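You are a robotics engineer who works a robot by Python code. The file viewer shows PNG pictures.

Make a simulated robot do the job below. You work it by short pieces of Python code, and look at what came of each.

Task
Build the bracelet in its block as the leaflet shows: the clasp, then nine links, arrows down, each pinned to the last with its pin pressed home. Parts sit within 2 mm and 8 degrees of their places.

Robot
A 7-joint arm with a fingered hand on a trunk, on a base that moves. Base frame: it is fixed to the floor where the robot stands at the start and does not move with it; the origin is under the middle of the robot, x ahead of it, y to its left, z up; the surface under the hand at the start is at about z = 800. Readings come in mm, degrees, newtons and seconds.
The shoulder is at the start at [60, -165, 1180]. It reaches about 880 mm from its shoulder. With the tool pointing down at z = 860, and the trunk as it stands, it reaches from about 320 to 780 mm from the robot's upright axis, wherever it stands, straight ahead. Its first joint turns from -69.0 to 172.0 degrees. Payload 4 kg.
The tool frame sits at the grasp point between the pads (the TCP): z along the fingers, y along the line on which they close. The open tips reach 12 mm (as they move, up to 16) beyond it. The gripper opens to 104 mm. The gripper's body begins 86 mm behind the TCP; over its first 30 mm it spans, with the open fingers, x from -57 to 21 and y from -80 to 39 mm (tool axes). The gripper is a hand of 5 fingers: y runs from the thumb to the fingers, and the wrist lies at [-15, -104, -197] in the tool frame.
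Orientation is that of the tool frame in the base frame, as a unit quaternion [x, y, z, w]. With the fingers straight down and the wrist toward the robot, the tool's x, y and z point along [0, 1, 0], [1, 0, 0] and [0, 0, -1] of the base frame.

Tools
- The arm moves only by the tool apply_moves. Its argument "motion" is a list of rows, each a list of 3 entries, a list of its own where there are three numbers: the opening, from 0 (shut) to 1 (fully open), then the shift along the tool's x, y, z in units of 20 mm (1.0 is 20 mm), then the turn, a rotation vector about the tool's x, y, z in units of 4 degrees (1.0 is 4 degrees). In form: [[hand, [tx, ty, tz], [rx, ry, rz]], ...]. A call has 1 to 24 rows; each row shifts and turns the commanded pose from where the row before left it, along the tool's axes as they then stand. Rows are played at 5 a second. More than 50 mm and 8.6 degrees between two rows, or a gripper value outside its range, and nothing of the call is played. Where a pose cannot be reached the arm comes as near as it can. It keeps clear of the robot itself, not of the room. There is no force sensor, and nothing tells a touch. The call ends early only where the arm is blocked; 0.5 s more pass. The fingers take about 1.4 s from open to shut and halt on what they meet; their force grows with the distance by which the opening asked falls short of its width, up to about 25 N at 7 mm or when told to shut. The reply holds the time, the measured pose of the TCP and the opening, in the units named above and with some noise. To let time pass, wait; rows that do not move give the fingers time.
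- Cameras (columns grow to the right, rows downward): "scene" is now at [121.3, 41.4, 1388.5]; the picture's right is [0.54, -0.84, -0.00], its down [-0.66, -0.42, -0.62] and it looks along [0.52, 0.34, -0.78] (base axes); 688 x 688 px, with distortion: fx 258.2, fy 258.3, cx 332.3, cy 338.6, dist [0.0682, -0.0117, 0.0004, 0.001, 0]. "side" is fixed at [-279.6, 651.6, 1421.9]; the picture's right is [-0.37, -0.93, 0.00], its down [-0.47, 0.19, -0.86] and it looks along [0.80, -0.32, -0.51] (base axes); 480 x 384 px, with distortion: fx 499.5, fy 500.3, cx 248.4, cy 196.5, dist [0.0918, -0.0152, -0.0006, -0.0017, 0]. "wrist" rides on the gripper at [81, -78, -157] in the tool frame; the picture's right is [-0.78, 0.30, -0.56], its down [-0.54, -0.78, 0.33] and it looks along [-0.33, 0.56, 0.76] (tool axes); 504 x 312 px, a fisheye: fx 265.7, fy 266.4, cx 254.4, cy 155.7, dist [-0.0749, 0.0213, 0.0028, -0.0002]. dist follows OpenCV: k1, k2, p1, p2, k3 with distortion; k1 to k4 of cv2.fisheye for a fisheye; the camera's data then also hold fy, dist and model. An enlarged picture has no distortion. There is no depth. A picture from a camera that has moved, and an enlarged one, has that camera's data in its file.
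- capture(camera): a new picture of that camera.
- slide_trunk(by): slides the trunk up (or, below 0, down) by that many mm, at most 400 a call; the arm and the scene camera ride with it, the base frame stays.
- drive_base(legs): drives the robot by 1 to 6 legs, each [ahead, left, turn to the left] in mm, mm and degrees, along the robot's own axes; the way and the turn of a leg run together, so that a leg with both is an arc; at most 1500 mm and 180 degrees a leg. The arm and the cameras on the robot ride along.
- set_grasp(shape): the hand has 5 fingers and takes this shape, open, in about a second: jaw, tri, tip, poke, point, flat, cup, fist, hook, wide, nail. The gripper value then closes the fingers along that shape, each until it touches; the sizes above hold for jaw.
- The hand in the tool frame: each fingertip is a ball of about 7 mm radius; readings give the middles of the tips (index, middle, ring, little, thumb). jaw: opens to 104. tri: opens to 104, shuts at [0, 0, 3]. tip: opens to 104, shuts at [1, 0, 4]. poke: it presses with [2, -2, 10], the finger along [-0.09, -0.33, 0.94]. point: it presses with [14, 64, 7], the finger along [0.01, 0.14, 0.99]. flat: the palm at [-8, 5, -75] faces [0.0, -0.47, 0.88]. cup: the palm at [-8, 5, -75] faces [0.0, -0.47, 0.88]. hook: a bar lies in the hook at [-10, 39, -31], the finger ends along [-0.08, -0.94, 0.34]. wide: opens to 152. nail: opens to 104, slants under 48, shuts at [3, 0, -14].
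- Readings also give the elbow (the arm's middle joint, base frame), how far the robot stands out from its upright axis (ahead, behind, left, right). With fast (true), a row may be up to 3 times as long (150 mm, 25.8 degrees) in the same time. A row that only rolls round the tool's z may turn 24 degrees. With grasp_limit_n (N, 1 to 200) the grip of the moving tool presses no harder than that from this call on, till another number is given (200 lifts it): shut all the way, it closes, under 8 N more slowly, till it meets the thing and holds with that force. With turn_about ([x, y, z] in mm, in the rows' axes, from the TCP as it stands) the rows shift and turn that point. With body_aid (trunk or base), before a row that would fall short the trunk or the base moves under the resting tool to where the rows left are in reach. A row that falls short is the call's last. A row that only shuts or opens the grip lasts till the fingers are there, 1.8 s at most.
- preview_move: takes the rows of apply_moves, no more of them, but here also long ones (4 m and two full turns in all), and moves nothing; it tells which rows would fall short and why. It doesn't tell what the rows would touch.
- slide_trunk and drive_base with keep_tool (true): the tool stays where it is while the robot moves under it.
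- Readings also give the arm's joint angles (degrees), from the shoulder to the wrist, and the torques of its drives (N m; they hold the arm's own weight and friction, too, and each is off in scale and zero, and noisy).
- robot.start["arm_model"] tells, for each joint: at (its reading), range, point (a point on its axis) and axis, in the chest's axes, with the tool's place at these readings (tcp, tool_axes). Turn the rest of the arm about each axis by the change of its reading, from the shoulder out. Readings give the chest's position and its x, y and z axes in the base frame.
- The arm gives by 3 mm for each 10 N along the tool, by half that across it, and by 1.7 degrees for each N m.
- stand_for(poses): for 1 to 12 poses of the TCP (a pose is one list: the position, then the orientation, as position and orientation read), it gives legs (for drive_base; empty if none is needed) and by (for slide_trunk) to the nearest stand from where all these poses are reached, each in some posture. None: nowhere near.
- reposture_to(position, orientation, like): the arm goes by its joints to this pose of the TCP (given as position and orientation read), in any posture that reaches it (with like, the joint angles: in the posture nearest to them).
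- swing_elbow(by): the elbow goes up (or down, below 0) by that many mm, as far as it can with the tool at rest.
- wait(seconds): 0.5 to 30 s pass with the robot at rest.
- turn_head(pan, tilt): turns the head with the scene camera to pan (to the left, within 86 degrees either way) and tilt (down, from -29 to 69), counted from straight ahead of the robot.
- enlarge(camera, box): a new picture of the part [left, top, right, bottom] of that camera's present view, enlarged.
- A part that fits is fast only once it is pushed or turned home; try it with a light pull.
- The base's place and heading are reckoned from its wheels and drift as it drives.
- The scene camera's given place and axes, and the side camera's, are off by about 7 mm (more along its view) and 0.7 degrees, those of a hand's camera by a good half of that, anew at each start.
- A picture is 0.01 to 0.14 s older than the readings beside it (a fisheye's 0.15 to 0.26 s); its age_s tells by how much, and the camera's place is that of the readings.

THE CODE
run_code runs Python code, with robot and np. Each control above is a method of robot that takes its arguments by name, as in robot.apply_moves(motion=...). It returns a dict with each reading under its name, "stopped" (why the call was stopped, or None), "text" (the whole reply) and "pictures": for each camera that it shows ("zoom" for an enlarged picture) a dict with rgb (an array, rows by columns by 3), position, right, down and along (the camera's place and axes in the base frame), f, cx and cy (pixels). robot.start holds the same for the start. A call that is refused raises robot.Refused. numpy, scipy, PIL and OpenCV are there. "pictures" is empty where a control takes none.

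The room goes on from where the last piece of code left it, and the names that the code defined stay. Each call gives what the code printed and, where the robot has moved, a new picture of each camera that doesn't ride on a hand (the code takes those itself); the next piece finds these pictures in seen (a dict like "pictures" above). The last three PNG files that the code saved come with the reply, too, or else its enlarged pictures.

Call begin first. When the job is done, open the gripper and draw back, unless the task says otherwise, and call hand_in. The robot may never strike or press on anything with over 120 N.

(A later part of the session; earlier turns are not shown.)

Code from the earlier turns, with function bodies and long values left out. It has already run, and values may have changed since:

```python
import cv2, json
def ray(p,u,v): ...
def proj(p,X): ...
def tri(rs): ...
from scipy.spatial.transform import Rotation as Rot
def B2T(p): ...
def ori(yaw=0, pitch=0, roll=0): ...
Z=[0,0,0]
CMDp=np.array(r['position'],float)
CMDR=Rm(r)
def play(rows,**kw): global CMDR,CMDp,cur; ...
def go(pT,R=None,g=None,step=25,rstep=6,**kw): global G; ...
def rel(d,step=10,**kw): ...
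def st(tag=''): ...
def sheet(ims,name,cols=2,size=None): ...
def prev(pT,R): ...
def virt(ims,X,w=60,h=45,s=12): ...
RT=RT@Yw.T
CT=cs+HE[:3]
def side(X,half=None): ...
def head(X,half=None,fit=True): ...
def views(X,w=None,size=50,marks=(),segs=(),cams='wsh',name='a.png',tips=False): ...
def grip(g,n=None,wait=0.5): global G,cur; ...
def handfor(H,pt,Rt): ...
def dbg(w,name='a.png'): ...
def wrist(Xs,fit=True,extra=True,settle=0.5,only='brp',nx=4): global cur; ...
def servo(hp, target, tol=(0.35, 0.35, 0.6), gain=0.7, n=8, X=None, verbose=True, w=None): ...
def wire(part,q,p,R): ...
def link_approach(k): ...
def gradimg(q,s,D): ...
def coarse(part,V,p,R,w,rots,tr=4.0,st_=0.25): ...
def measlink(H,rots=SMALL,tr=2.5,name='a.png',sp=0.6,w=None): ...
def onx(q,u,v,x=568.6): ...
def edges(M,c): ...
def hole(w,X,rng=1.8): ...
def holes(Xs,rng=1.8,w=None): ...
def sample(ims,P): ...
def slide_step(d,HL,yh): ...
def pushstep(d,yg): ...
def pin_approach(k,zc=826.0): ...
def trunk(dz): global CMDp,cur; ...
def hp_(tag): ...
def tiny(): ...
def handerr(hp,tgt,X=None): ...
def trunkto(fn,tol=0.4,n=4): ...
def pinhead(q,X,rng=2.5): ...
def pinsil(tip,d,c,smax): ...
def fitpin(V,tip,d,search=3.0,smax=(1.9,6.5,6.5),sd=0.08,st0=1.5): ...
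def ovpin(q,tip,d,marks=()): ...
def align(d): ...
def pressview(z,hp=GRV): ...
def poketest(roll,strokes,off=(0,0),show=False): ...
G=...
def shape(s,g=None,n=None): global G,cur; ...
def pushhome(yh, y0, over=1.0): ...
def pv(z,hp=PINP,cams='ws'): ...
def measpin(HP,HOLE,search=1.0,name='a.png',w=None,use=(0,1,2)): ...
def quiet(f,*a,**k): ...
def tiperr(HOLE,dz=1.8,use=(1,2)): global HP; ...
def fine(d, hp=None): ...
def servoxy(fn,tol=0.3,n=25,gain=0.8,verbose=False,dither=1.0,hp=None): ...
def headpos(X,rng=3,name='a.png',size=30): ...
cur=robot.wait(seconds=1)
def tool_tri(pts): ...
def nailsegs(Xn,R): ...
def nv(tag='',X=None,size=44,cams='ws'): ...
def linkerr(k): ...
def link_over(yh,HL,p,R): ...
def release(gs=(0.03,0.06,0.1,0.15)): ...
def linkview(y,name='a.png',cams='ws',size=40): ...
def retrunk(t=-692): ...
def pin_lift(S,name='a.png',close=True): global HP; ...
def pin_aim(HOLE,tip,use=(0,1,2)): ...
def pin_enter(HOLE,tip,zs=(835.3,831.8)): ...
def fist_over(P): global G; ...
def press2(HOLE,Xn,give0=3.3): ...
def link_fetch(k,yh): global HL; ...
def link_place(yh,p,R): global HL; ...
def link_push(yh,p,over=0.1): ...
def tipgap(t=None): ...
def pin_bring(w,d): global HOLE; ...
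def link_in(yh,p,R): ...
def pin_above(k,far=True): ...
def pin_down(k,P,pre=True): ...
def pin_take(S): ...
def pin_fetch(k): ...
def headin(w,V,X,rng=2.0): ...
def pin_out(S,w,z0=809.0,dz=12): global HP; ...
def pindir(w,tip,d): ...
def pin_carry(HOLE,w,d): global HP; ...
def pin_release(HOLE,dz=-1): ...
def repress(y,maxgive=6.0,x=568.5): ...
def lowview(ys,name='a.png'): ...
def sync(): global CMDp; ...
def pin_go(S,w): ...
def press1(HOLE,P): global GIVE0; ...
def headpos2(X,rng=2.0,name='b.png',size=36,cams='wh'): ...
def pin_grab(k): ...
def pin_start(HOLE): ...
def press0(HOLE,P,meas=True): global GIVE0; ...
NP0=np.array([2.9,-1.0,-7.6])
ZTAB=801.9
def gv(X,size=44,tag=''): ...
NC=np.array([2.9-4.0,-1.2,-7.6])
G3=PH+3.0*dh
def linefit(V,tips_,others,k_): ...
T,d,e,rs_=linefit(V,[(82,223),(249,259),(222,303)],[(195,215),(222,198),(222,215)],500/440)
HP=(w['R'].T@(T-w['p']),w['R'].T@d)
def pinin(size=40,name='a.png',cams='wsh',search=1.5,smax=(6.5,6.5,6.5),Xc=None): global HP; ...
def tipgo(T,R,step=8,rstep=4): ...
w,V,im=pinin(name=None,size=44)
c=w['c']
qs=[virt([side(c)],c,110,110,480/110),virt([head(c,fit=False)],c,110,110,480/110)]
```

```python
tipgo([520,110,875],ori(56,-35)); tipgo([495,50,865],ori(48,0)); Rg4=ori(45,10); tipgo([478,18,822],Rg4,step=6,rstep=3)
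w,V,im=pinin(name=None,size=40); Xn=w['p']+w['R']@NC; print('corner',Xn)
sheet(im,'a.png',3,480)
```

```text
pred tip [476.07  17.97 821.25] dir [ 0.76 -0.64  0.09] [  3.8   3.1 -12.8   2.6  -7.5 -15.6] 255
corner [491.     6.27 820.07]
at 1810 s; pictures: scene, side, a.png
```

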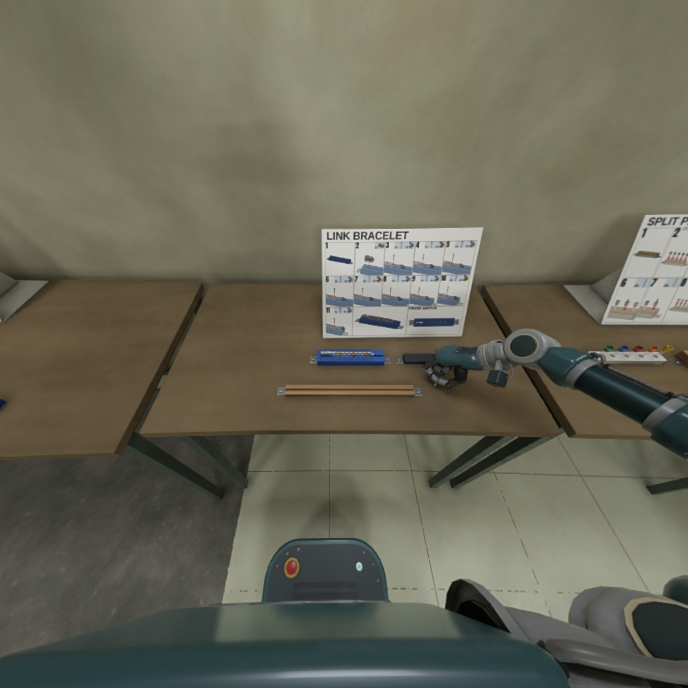

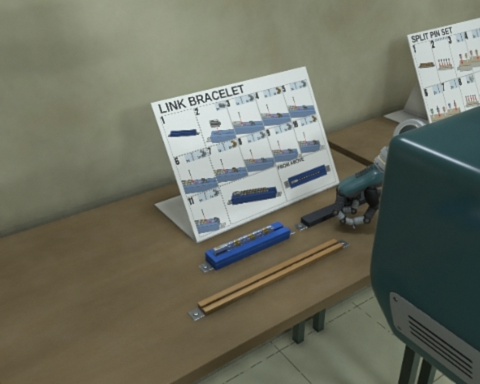

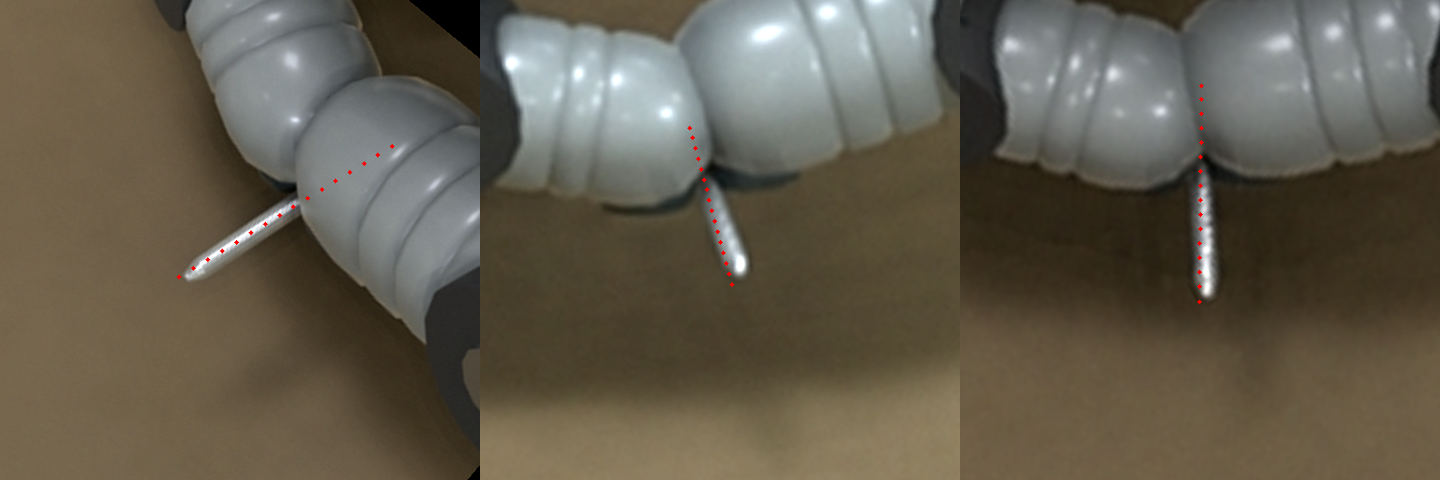

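```python
rel([0,0,ZTAB+8-Xn[2]],step=4); w=wrist([G3]); Xn=w['p']+w['R']@NC
trunk(ZTAB+0.5-Xn[2]); w=wrist([G3]); Xn=w['p']+w['R']@NC; print(Xn)
play([[0.04,Z,Z],[0.07,Z,Z],[0.1,Z,Z]]); grip(0.1); rel([0,0,6],step=3); rel([8,-8,24],step=6)
w,a,V=gv(np.array([485,11,803.]),tag='released'); sheet(a,'a.png',3,440)
```

```text
[490.72   6.13 802.36]
released nail [494.8    1.55 834.37] h-c [-3.38  0.52  0.29] tips [  3.7  14.1 -13.1   1.2 -13.  -15.2] tq [9.08, 10.07, 7.4, 1.59] 275
at 1817 s; pictures: scene, side, a.png
```

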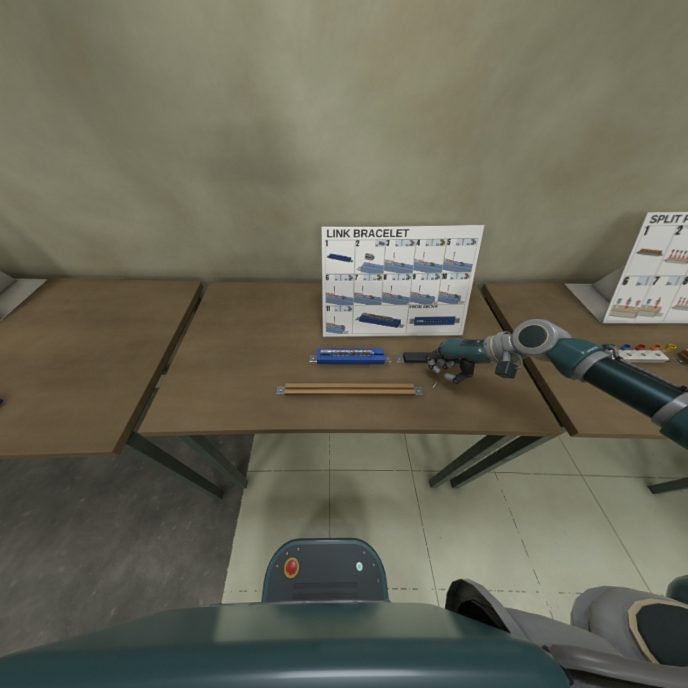

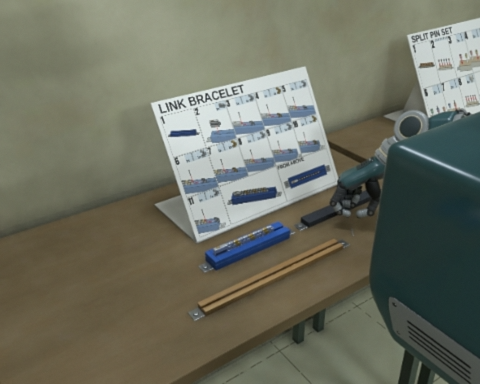

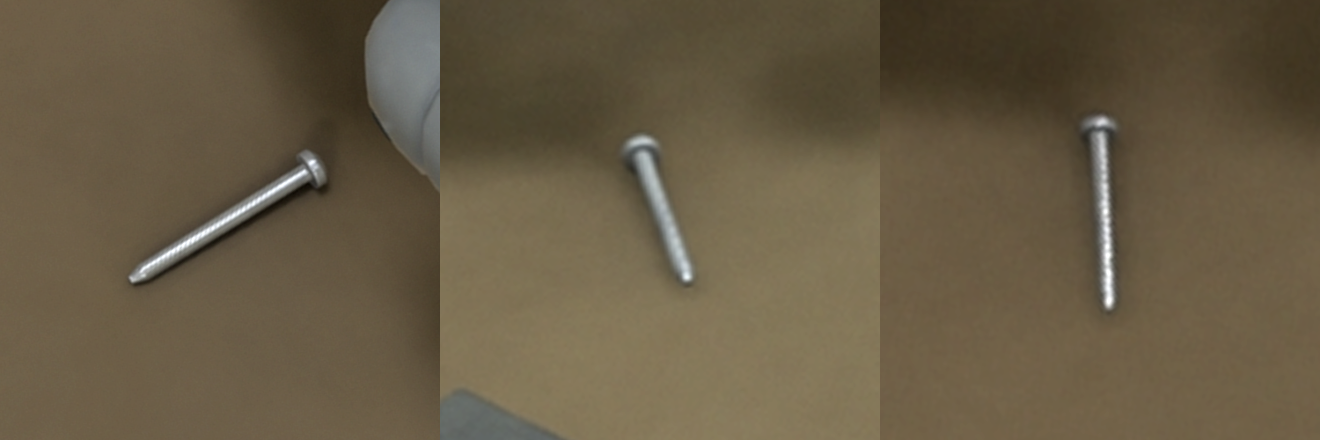

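```python
k_=500/440
PH,e1=tri([ray(V[0],314*k_,169*k_),ray(V[1],201*k_,153*k_),ray(V[2],219*k_,128*k_)]); PT_,e2=tri([ray(V[0],130*k_,281*k_),ray(V[1],248*k_,284*k_),ray(V[2],229*k_,309*k_)])
dpin=(PT_-PH)/np.linalg.norm(PT_-PH); ypin=np.degrees(np.arctan2(dpin[1],dpin[0]))-90; print(PH,e1,PT_,e2,np.linalg.norm(PT_-PH),ypin)
NM=np.array([2.9,-1.4,-7.6]); Rg5=ori(ypin,6); G5=np.array([PH[0],PH[1],ZTAB])
sync(); go(G5+[0,0,11]-RT.T@Rg5@NM,Rg5,step=5,rstep=3)
e,w=servoxy(handerr(NM,G5+[0,0,11],G5),0.35,12,hp=NM); Xn=w['p']+w['R']@NM
trunk(ZTAB+3-Xn[2]); w=wrist([G5]); Xn=w['p']+w['R']@NM
trunk(ZTAB+0.0-Xn[2]); w,a,V=gv(G5+[-4,4,5],tag='down'); print(w['p']+w['R']@NM,G5)
grip(0,2,0.5); w,b,V=gv(G5+[-4,4,5],tag='shut')
trunk(4); w,c,V=gv(G5+[-4,4,5],tag='up4')
sheet(a+b+c,'a.png',3,420)
```

```text
[493.43   4.07 803.79] [0.15498780864118283, 0.0544698277311369, 0.1151264382891844] [476.05  17.1  802.48] [0.15776636813958506, 0.05140091923023276, 0.15737516340805477] 21.763427467490498 53.143567330047745
sync [-3.52  0.58  0.08] 277
  servoxy 4 [-0.28, -0.12]
down nail [493.37   4.53 801.29] h-c [1.32 0.18 0.4 ] tips [  3.7  14.1 -13.1   1.2 -13.  -15.2] tq [9.73, 10.73, 7.32, 1.72] 204
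[493.13   4.22 801.29] [493.43   4.07 801.9 ]
shut nail [493.38   4.48 801.29] h-c [1.33 0.13 0.4 ] tips [  3.5   4.5 -13.3   2.5  -9.5 -15.1] tq [9.76, 10.33, 7.27, 1.74] 204
up4 nail [494.4    4.47 805.5 ] h-c [2.35 0.12 0.61] tips [  3.5   4.5 -13.3   2.5  -9.5 -15.1] tq [9.56, 10.18, 7.24, 1.77] 207
at 1828 s; pictures: scene, side, a.png
```

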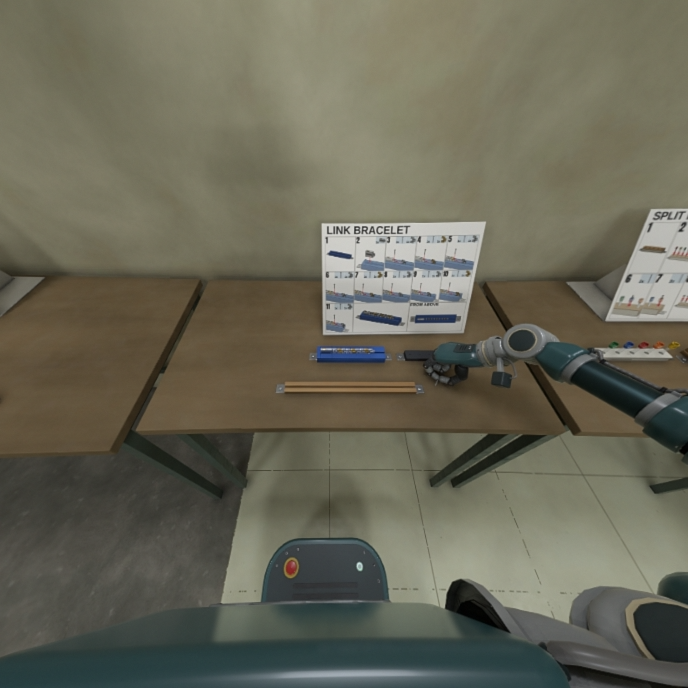

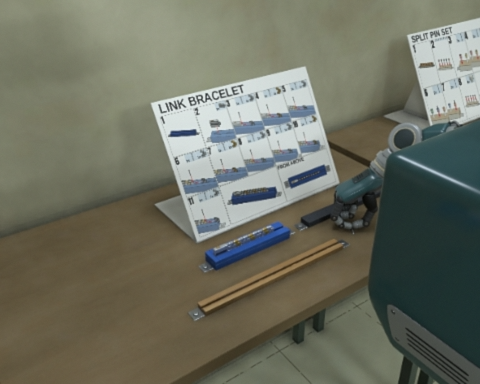

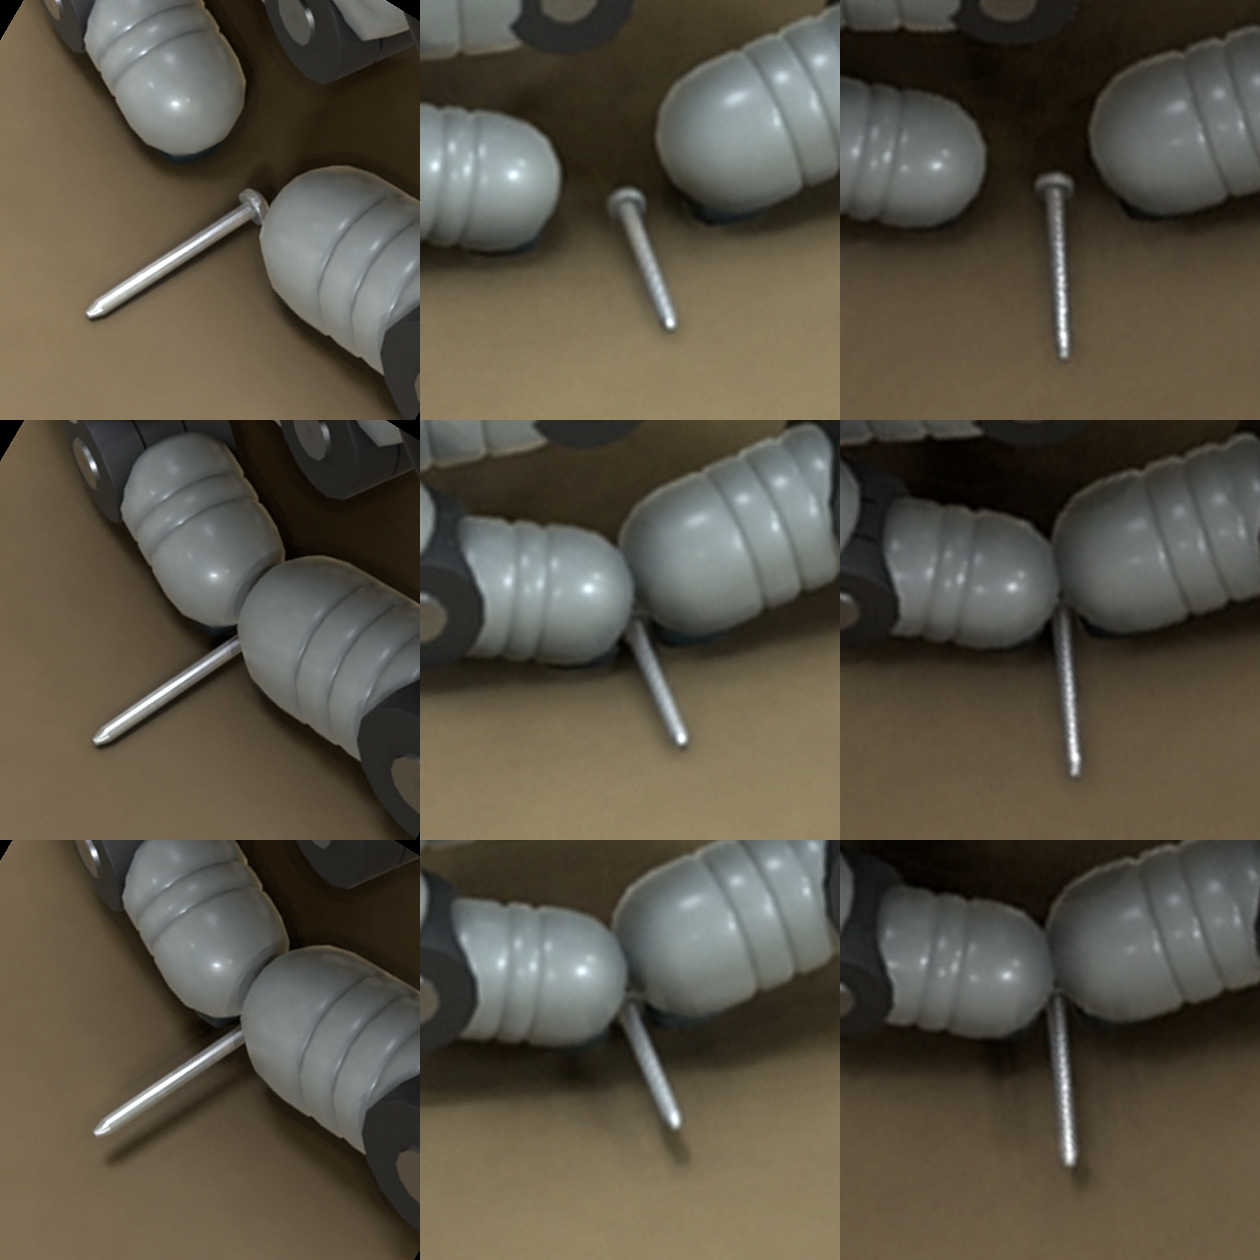

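```python
import inspect
st()
```

```text
T [496.9    3.88 797.7 ] err [ 2.58 -0.07  0.68] [ 0.45 -0.    0.18] w 0.2 tips [3.5, 4.5, -13.3] [2.5, -9.5, -15.1] elb [ 169. -184. 1091.]
at 1828 s; pictures: none, as the robot has not moved
```

```python
print(B2T(CMDp), G, NP0, NC, NM, HP)
```

```text
[494.32   3.95 797.02] 0 [ 2.9 -1.  -7.6] [-1.1 -1.2 -7.6] [ 2.9 -1.4 -7.6] (array([17.65, -3.35, -5.4 ]), array([-0.96,  0.08, -0.27]))
at 1828 s; pictures: none, as the robot has not moved
```

```python
rel([0,0,25],step=5)
nm=B2T(CMDp)+RT.T@CMDR@np.array(NM); print(nm)
w,im,V=gv(nm+[-3,4,-6],size=50); sheet(im,'a.png',3,500)
```

```text
[491.81   4.1  829.89]
 nail [494.15   4.73 831.7 ] h-c [2.1  0.37 1.81] tips [  3.5   4.5 -13.3   2.5  -9.5 -15.1] tq [9.35, 9.65, 7.42, 1.59] 243
at 1830 s; pictures: scene, side, a.png
```

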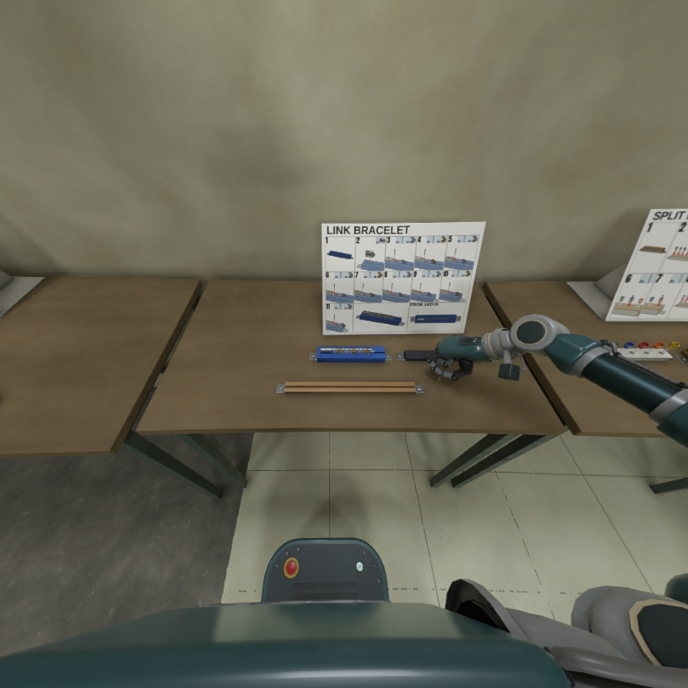

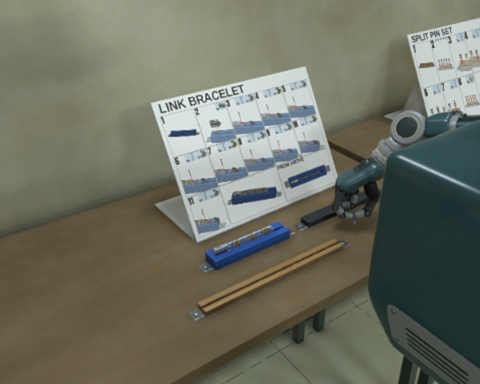

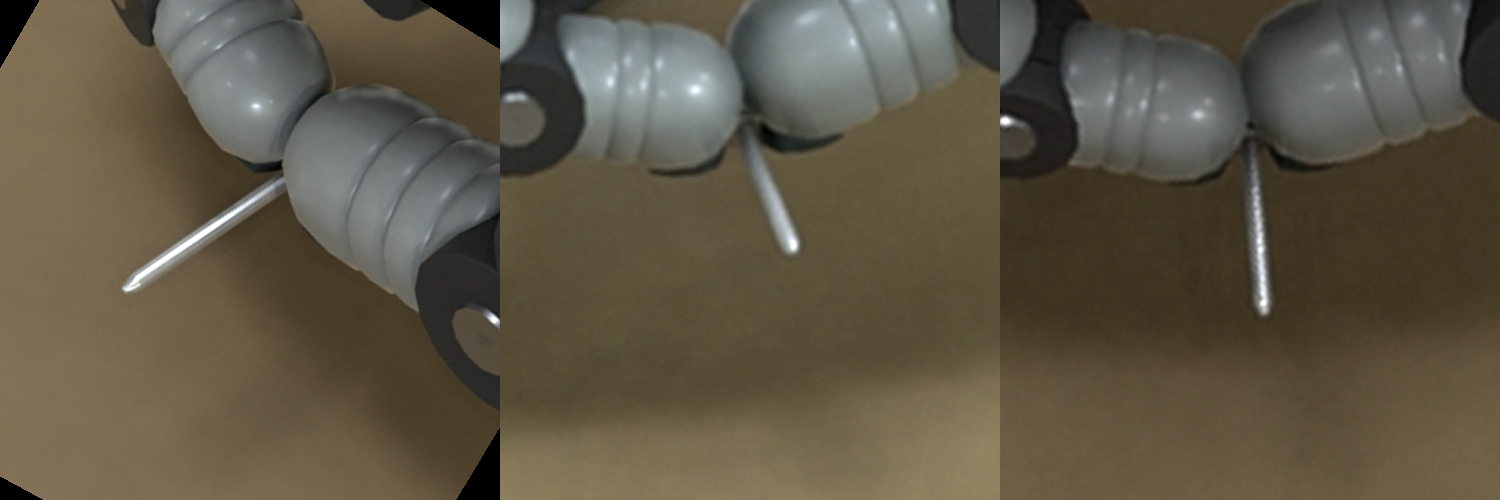

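```python
T,d,e,res=linefit(V,[(125,291),(293,252),(263,315)],[(283,183),(248,124),(251,137)],1.0)
print(T,d,e,res)
HP=(w['R'].T@(T-w['p']), w['R'].T@d); print(HP, HP[0]+21.5*HP[1])
print(Rot.from_matrix(w['R']).as_euler('zyx',degrees=True))
```

```text
[476.18  16.46 832.99] [ 0.8  -0.59  0.1 ] [0.13763625789752135, 0.19736602520175714, 0.2790128809249776] [-0.2  -0.38  0.54]
(array([24.32, -2.56, -6.57]), array([-0.98,  0.02, -0.21])) [  3.3   -2.23 -11.09]
[-142.55   -4.72 -175.91]
at 1830 s; pictures: none, as the robot has not moved
```

```python
def rot_about(ptool,R,rstep=4,step=8,d=(0,0,0)):
    # rotate keeping the tool point fixed (commanded)
    c=B2T(CMDp)+RT.T@CMDR@np.array(ptool,float)+np.array(d,float)
    return go(c-RT.T@R@np.array(ptool,float),R,step=step,rstep=rstep)
HD0=HP[0]+21.5*HP[1]
rel([0,0,15],step=5)
rot_about(HD0,ori(53,24))
nm=B2T(CMDp)+RT.T@CMDR@HD0+[2,0.4,1.8]
w,im,V=gv(nm,size=26); sheet(im,'a.png',3,600)
```

```text
nail [493.11   5.15 846.01] h-c [1.95 0.15 0.98] tips [  3.5   4.5 -13.3   2.5  -9.5 -15.1] tq [10.92, 9.72, 7.09, 1.9] 316
at 1832 s; pictures: scene, side, a.png
```

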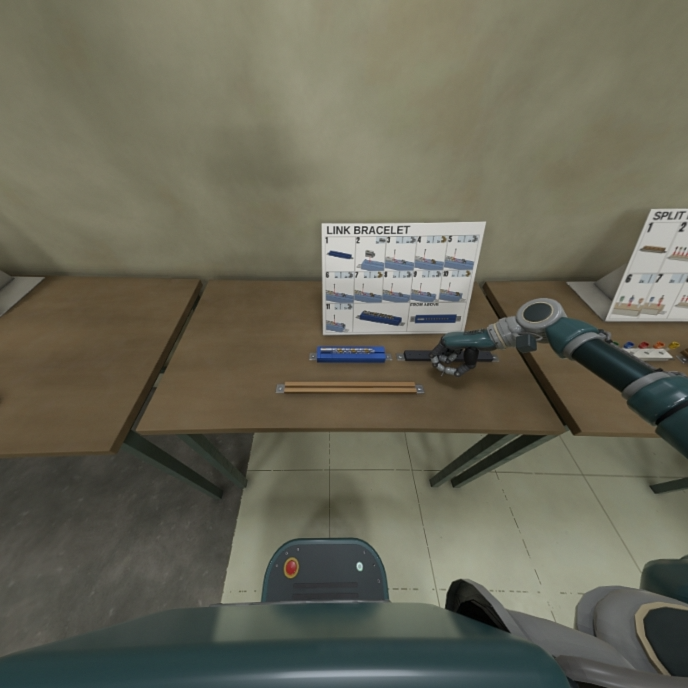

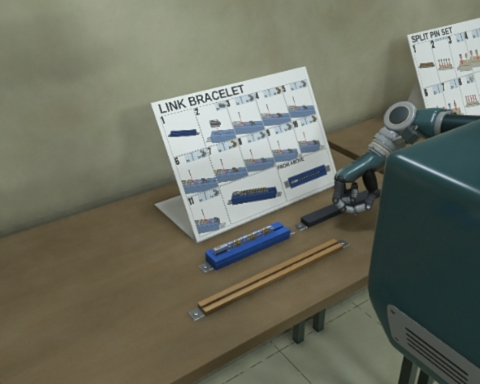

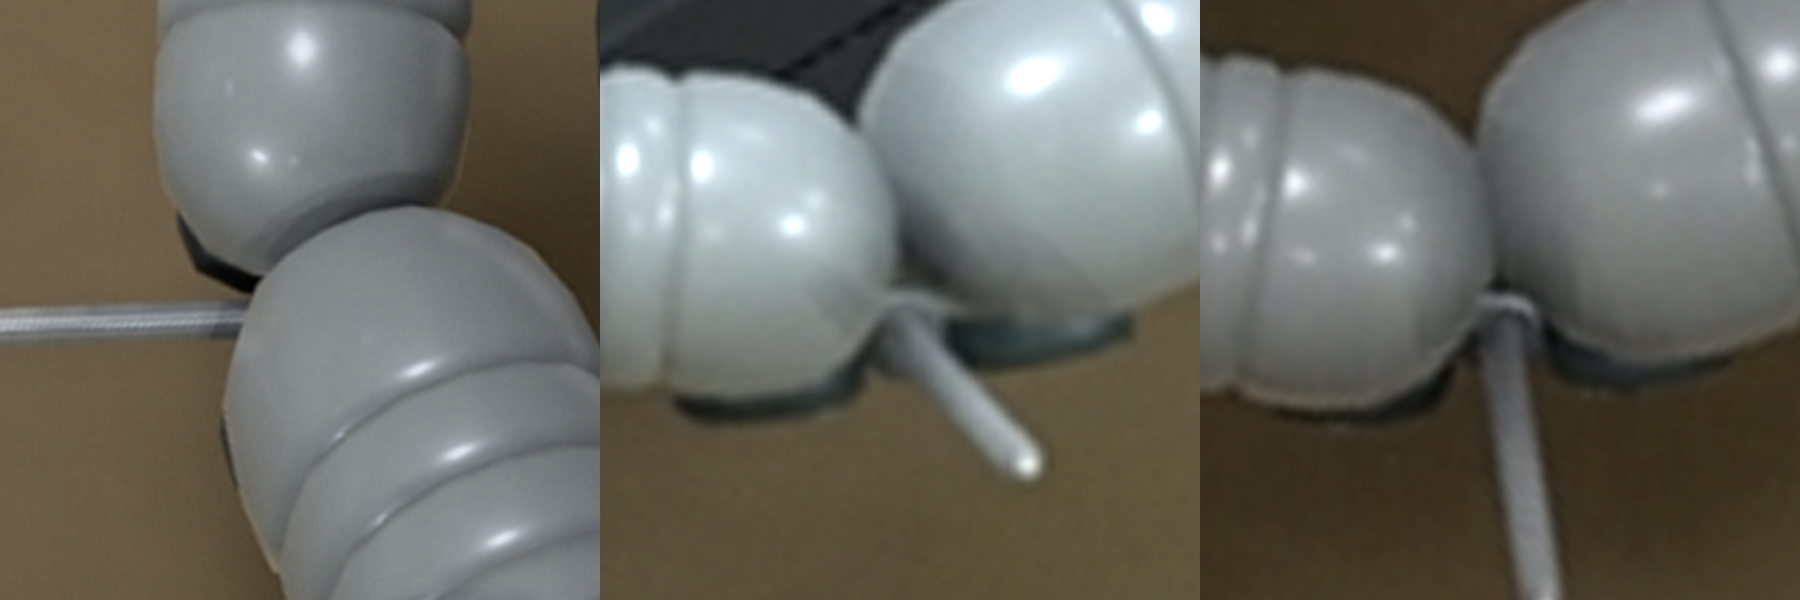

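```python
HD0=np.array([3.0,-2.2,-10.0])
for yaw in (70,80,90):
    for pit in (-40,-20):
        R=ori(yaw,pit); p=np.array([498,110,826.])-RT.T@R@HD0
        print(yaw,pit,prev(p,R)[:200].replace('\n',' '))
print(cur['joint angles'] if 'joint angles' in cur else [k for k in cur])
print([ (j['range']) for j in robot.start['arm_model']['joints']] if 'joints' in robot.start['arm_model'] else robot.start['arm_model'])
```

```text
70 -40 every row is in reach fingertips at the last pose, as now bent (base frame): [[455.0, 237.0, 830.0], [439.0, 229.0, 866.0], [447.0, 225.0, 883.0], [451.0, 224.0, 895.0], [454.0, 223.0, 832.0]]
70 -20 every row is in reach fingertips at the last pose, as now bent (base frame): [[456.0, 237.0, 830.0], [453.0, 228.0, 870.0], [466.0, 223.0, 883.0], [474.0, 221.0, 893.0], [456.0, 223.0, 833.0]]
80 -40 every row is in reach fingertips at the last pose, as now bent (base frame): [[454.0, 236.0, 830.0], [440.0, 226.0, 866.0], [448.0, 223.0, 883.0], [452.0, 223.0, 895.0], [456.0, 222.0, 832.0]]
80 -20 every row is in reach fingertips at the last pose, as now bent (base frame): [[455.0, 236.0, 830.0], [454.0, 227.0, 870.0], [467.0, 225.0, 883.0], [476.0, 224.0, 893.0], [457.0, 222.0, 833.0]]
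90 -40 every row is in reach fingertips at the last pose, as now bent (base frame): [[453.0, 236.0, 829.0], [440.0, 223.0, 866.0], [449.0, 222.0, 883.0], [453.0, 222.0, 895.0], [457.0, 222.0, 832.0]]
90 -20 every row is in reach fingertips at the last pose, as now bent (base frame): [[454.0, 236.0, 830.0], [454.0, 226.0, 870.0], [468.0, 227.0, 884.0], [476.0, 228.0, 893.0], [458.0, 223.0, 833.0]]
[48.0, 65.4, -59.9, 79.4, 119.9, -68.2, -47.9]
{'at': [98.81, 20.6, -77.04, 131.1, 70.86, -108.51, 104.3], 'range': [[-66.0, 170.0], [-23.0, 147.0], [-147.0, 147.0], [2.0, 144.0], [-164.0, 164.0], [-115.0, 115.0], [-172.0, 172.0]], 'point': [[57.2, -93.4, 0.2], [57.2, -163.4, 0.3], [151.5, -199.2, 15.2], [377.6, -264.6, 55.4], [356.8, -163.9, 72.5], [274.3, 36.1, 96.5], [307.6, 36.0, 52.7]], 'axis': [[0.0, -1.0, 0.0014], [0.1556, -0.0014, -0.9878], [0.9247, -0.3516, 0.1461], [-0.2296, -0.2087, 0.9507], [-0.379, 0.9188, 0.1102], [0.7717, 0.2481, 0.5857], [0.6047, -0.0006, -0.7965]], 'slides': [False, False, False, False, False, False, False], 'tcp': [379.5, 50.9, -100.4], 'tool_axes': [[-0.0004, 1.0, -0.0011], [1.0, 0.0005, 0.0036], [0.0036, -0.0011, -1.0]]}
at 1832 s; pictures: scene, side
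```

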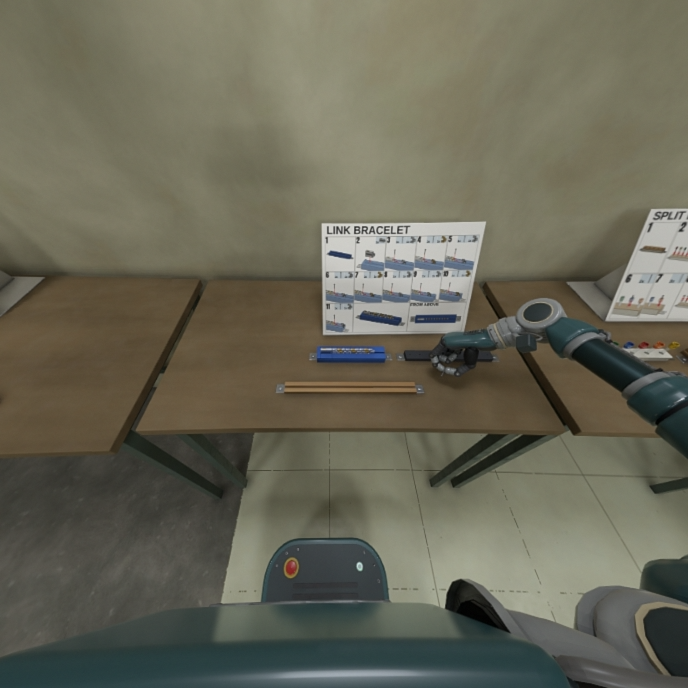

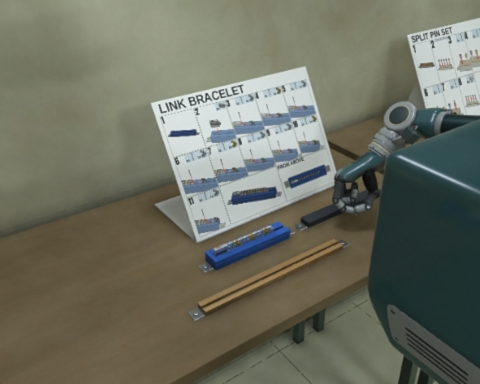

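```python
rot_about(HD0,ori(60,0),d=[12,0,0])
rot_about(HD0,ori(86,-38))
R=ori(86,-38)
go(np.array([505,100,842.])-RT.T@R@HD0,R,step=12)
st()
w,V,im=pinin(size=50)
```

```text
T [514.79 101.68 838.3 ] err [1.14 0.08 2.33] [ 0.36 -0.53  0.48] w 0.2 tips [3.5, 4.5, -13.3] [2.5, -9.5, -15.1] elb [ 155. -186. 1088.]
pred tip [494.18 100.18 827.71] dir [ 0.63 -0.03  0.77] [  3.5   4.5 -13.3   2.5  -9.5 -15.1] 163
at 1841 s; pictures: scene, side, a.png
```

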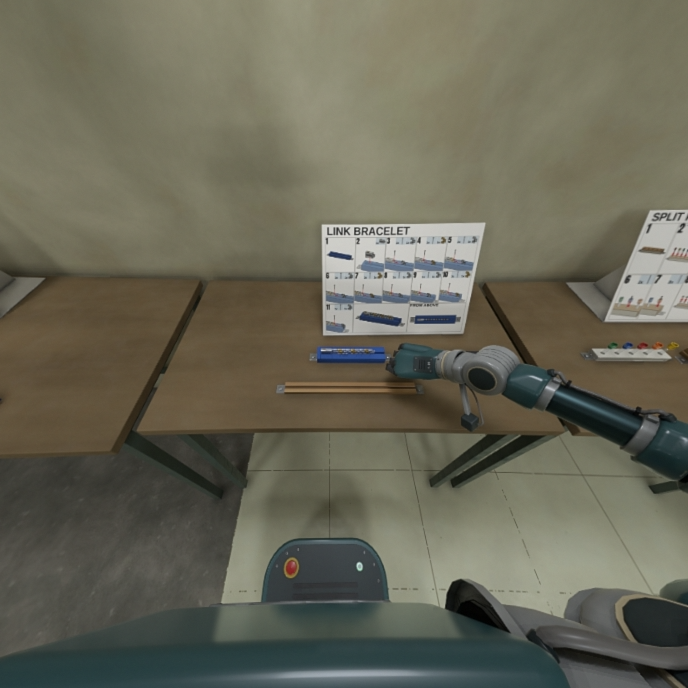

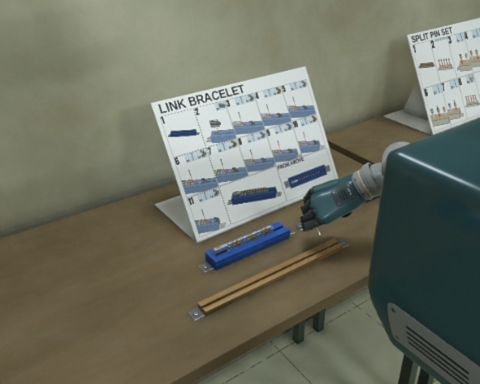

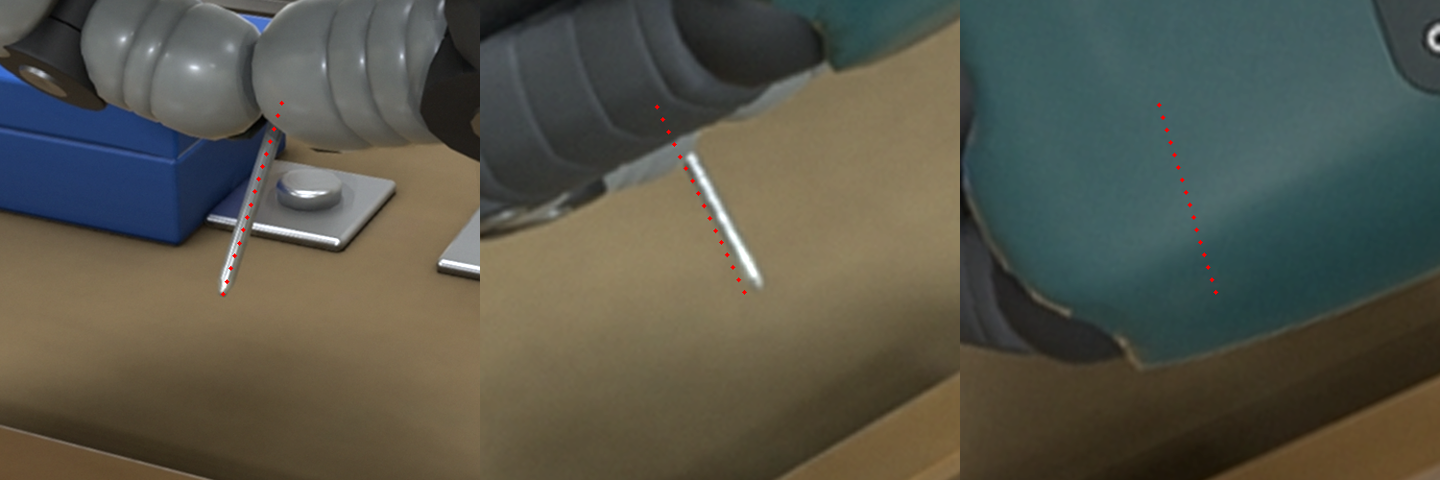

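```python
tc=B2T(CMDp)+RT.T@CMDR@HP[0]
q0,q1=V[0],V[1]
Tm,e=tri([ray(q0,222*500/480,295*500/480),ray(q1,(762-480)*500/480,290*500/480)]); print(tc,Tm,e)
off=Tm-tc
tgt=np.array([486.5,100,807.0])
rel(np.array([tgt[0]-Tm[0],0,0]),step=4)
rel([0,0,tgt[2]-Tm[2]],step=4)
robot.wait(seconds=0.5)
w,im0,V=gv([490,100,815],size=44)
rel([-3.6,0,0],step=1.2)
def arc(t0,t1,extra=0.0,n=6,L=21.0):
    ths=np.radians(np.linspace(t0,t1,n+1)); rows=[]
    for a,b in zip(ths[:-1],ths[1:]):
        d=np.array([L*(np.cos(b)-np.cos(a)),0,L*(np.sin(b)-np.sin(a))+extra/n])
        rows.append([float(G),[float(x) for x in CMDR.T@RT@d/20],Z])
    play(rows)
arc(50,68,0.8)
w,im1,V=gv([490,100,815],size=44)
sheet(im0[:2]+im1[:2],'a.png',2,500)
```

```text
[490.33 100.67 826.17] [492.35  99.48 828.61] [0.0760332466130459, 0.07603324661313256]
 nail [503.96 101.67 821.41] h-c [3.19 0.69 2.91] tips [  3.5   4.5 -13.3   2.5  -9.5 -15.1] tq [8.39, 9.67, 6.8, 2.88] 273
 nail [494.38 100.81 825.05] h-c [ 2.85 -0.19  2.36] tips [  3.6   4.4 -13.4   1.5  -7.8 -14.7] tq [8.38, 9.21, 6.83, 2.92] 294
at 1847 s; pictures: scene, side, a.png
```

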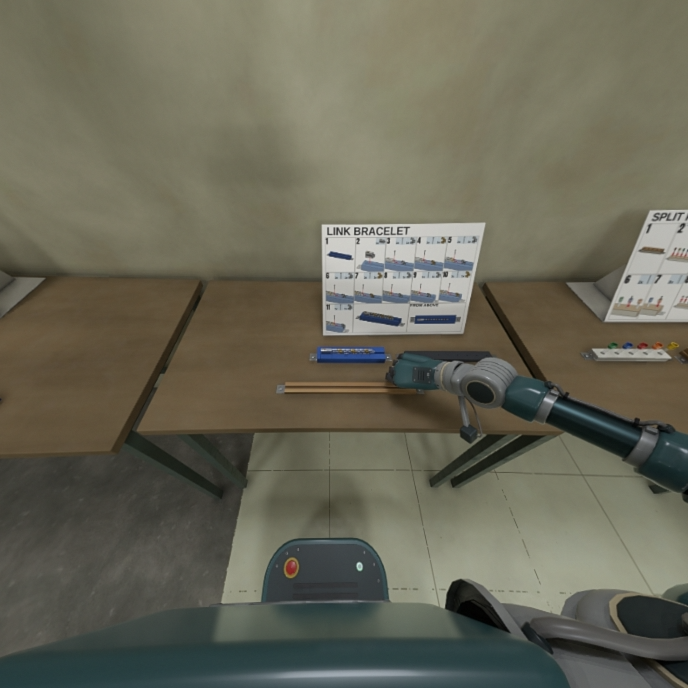

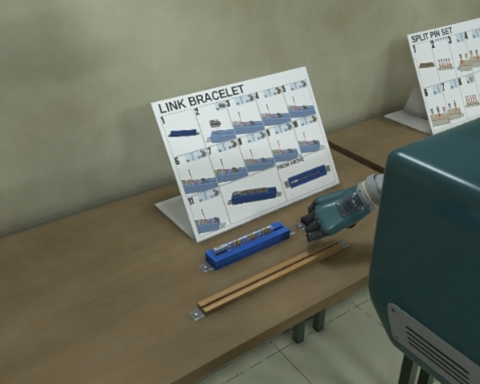

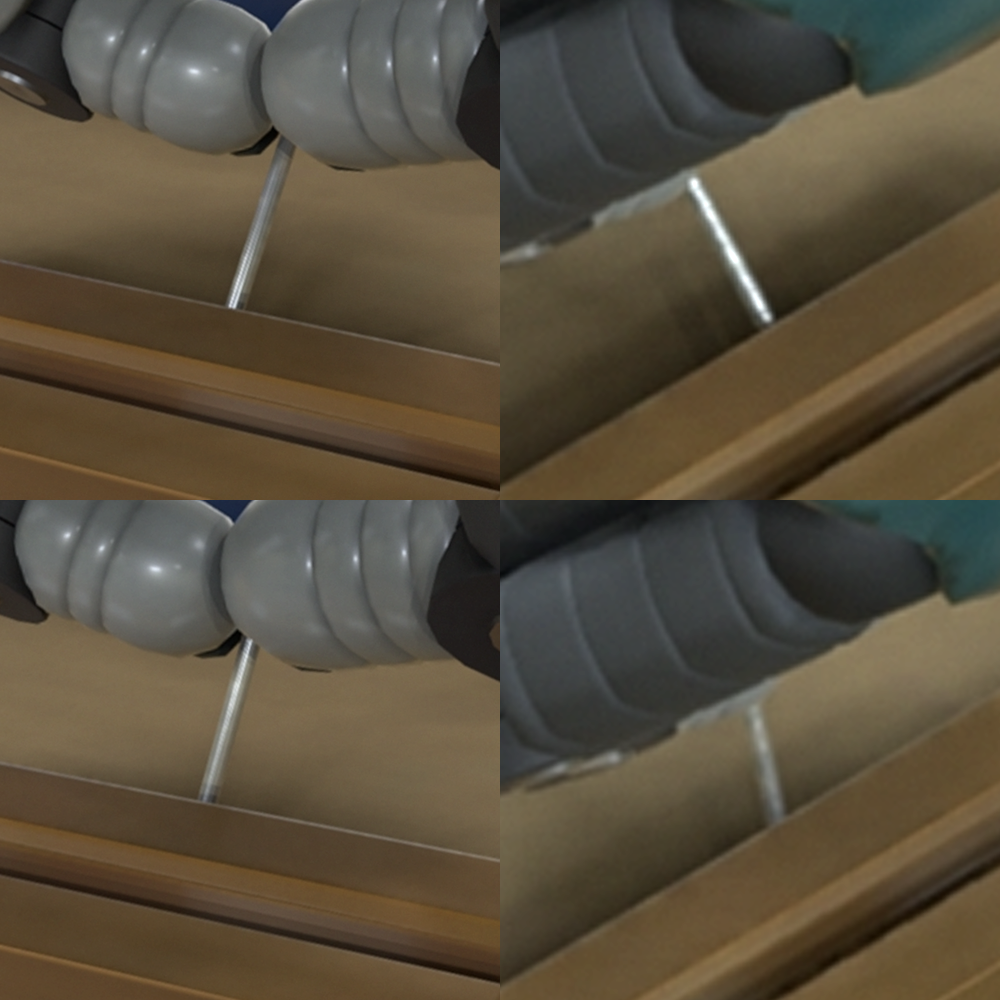

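```python
def line2(V,pts,k_=1.0):
    N=[];b=[]
    for q,(a,c) in zip(V,pts):
        o,r1=ray(q,a[0]*k_,a[1]*k_); r2=ray(q,c[0]*k_,c[1]*k_)[1]; n=np.cross(r1,r2); n/=np.linalg.norm(n); N.append(n); b.append(n@o)
    N=np.array(N); d=np.linalg.svd(N)[2][-1]; d*=np.sign(d[2])
    def at(z):
        xy=np.linalg.lstsq(N[:,:2],np.array(b)-N[:,2]*z,rcond=None)[0]; return np.array([xy[0],xy[1],z])
    return at,d
at,d=line2(V[:2],[((208,300),(249,140)),((277,322),(255,205))])
print(d,np.degrees(np.arcsin(d[2])),at(808),at(813),at(826), w['R'].T@d, w['R'].T@(at(826)-w['p']))
w,V=views([490,100,824],size=24,cams='ws')
```

```text
[ 0.36 -0.11  0.93] 67.69221335001211 [483.56 102.33 808.  ] [485.52 101.73 813.  ] [490.61 100.15 826.  ] [-0.86 -0.08 -0.5 ] [  5.23  -1.88 -10.66]
at 1847 s; pictures: scene, side, a.png
```

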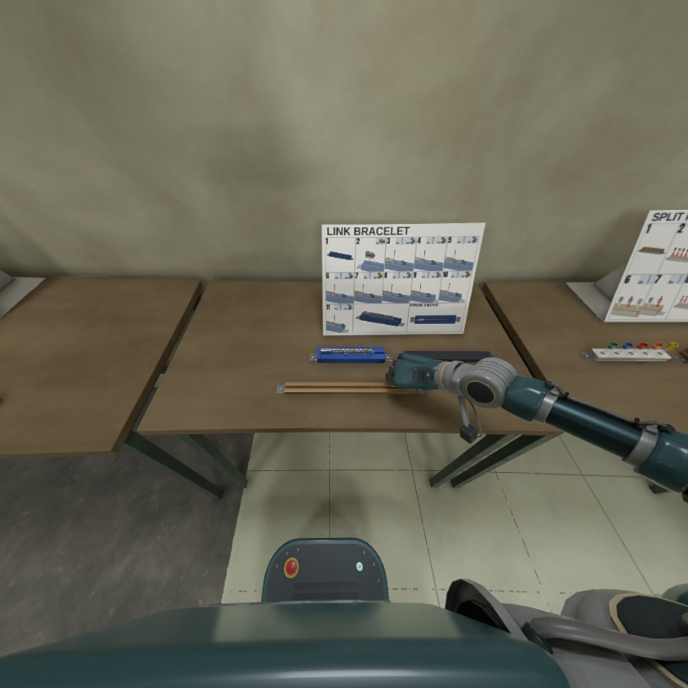

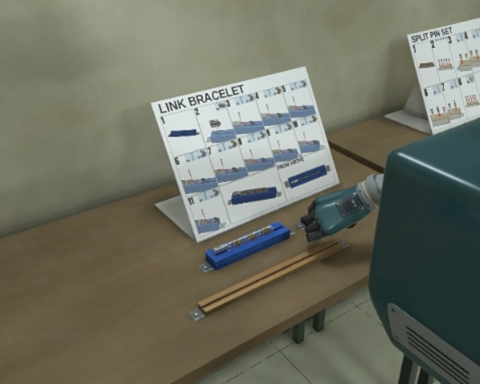

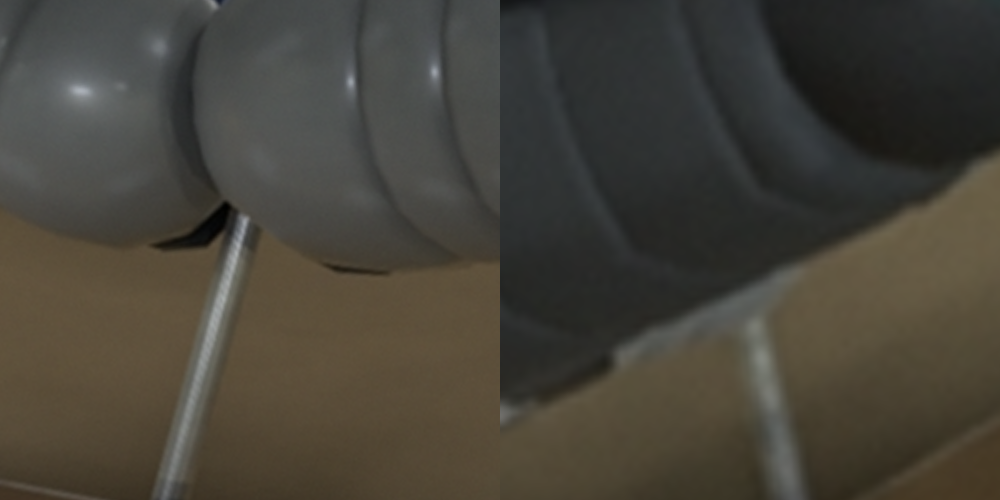

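```python
arc(68,86,0.6,L=20.5)
w,im1,V=gv([487,100,818],size=36)
sheet(im1[:2],'a.png',2,500)
```

```text
nail [488.5  100.46 827.43] h-c [ 3.22 -0.5   2.7 ] tips [  3.6   4.4 -13.4   1.5  -7.8 -14.7] tq [7.81, 9.38, 6.68, 2.96] 302
at 1849 s; pictures: scene, side, a.png
```

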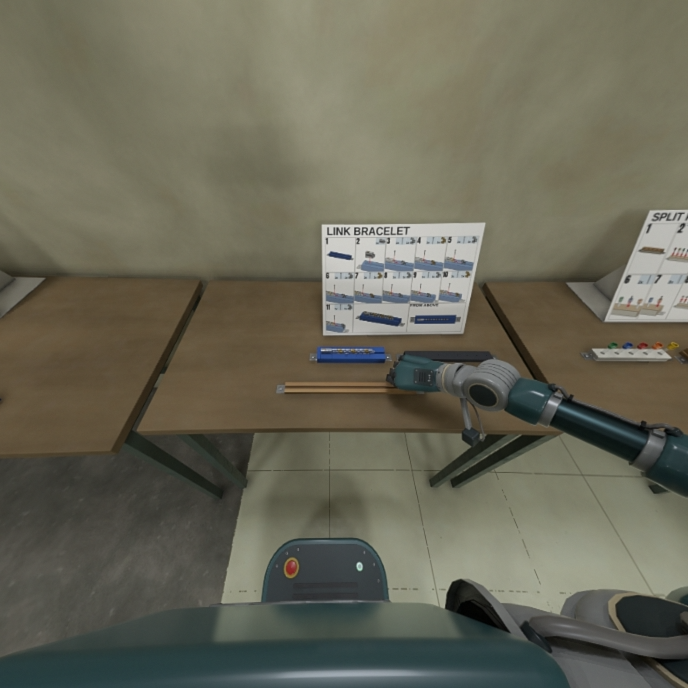

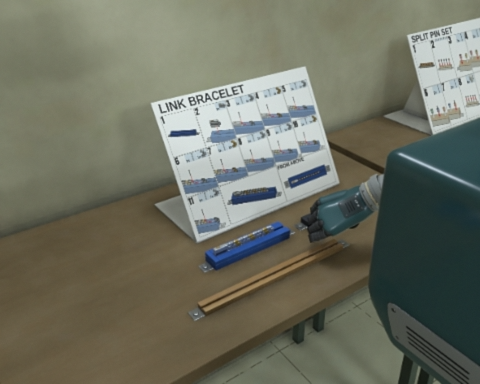

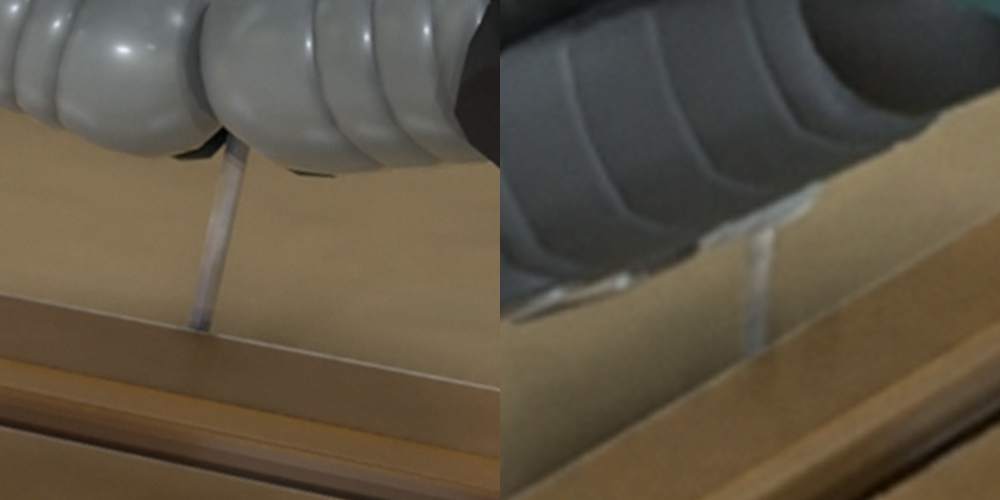

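```python
at,d=line2(V[:2],[((200,328),(238,142)),((255,350),(263,232))])
print(d,np.degrees(np.arcsin(d[2])),at(808),at(813),at(828), w['R'].T@d, w['R'].T@(at(828)-w['p']))
PV=np.array([4.3,-1.8,-10.5])
rot_about(PV,ori(86,-22),rstep=2,d=[0.3,0,0])
w,im1,V=gv([486,100,818],size=36)
sheet(im1,'a.png',3,500)
```

```text
[ 0.08 -0.17  0.98] 79.1319563475618 [483.51 103.39 808.  ] [483.92 102.52 813.  ] [485.18  99.93 828.  ] [-0.68 -0.15 -0.71] [  5.12  -1.71 -10.1 ]
 nail [487.95 102.32 826.09] h-c [2.88 1.26 2.08] tips [  4.    5.1 -14.    1.5  -7.8 -14.7] tq [9.6, 8.42, 6.97, 2.85] 239
at 1852 s; pictures: scene, side, a.png
```

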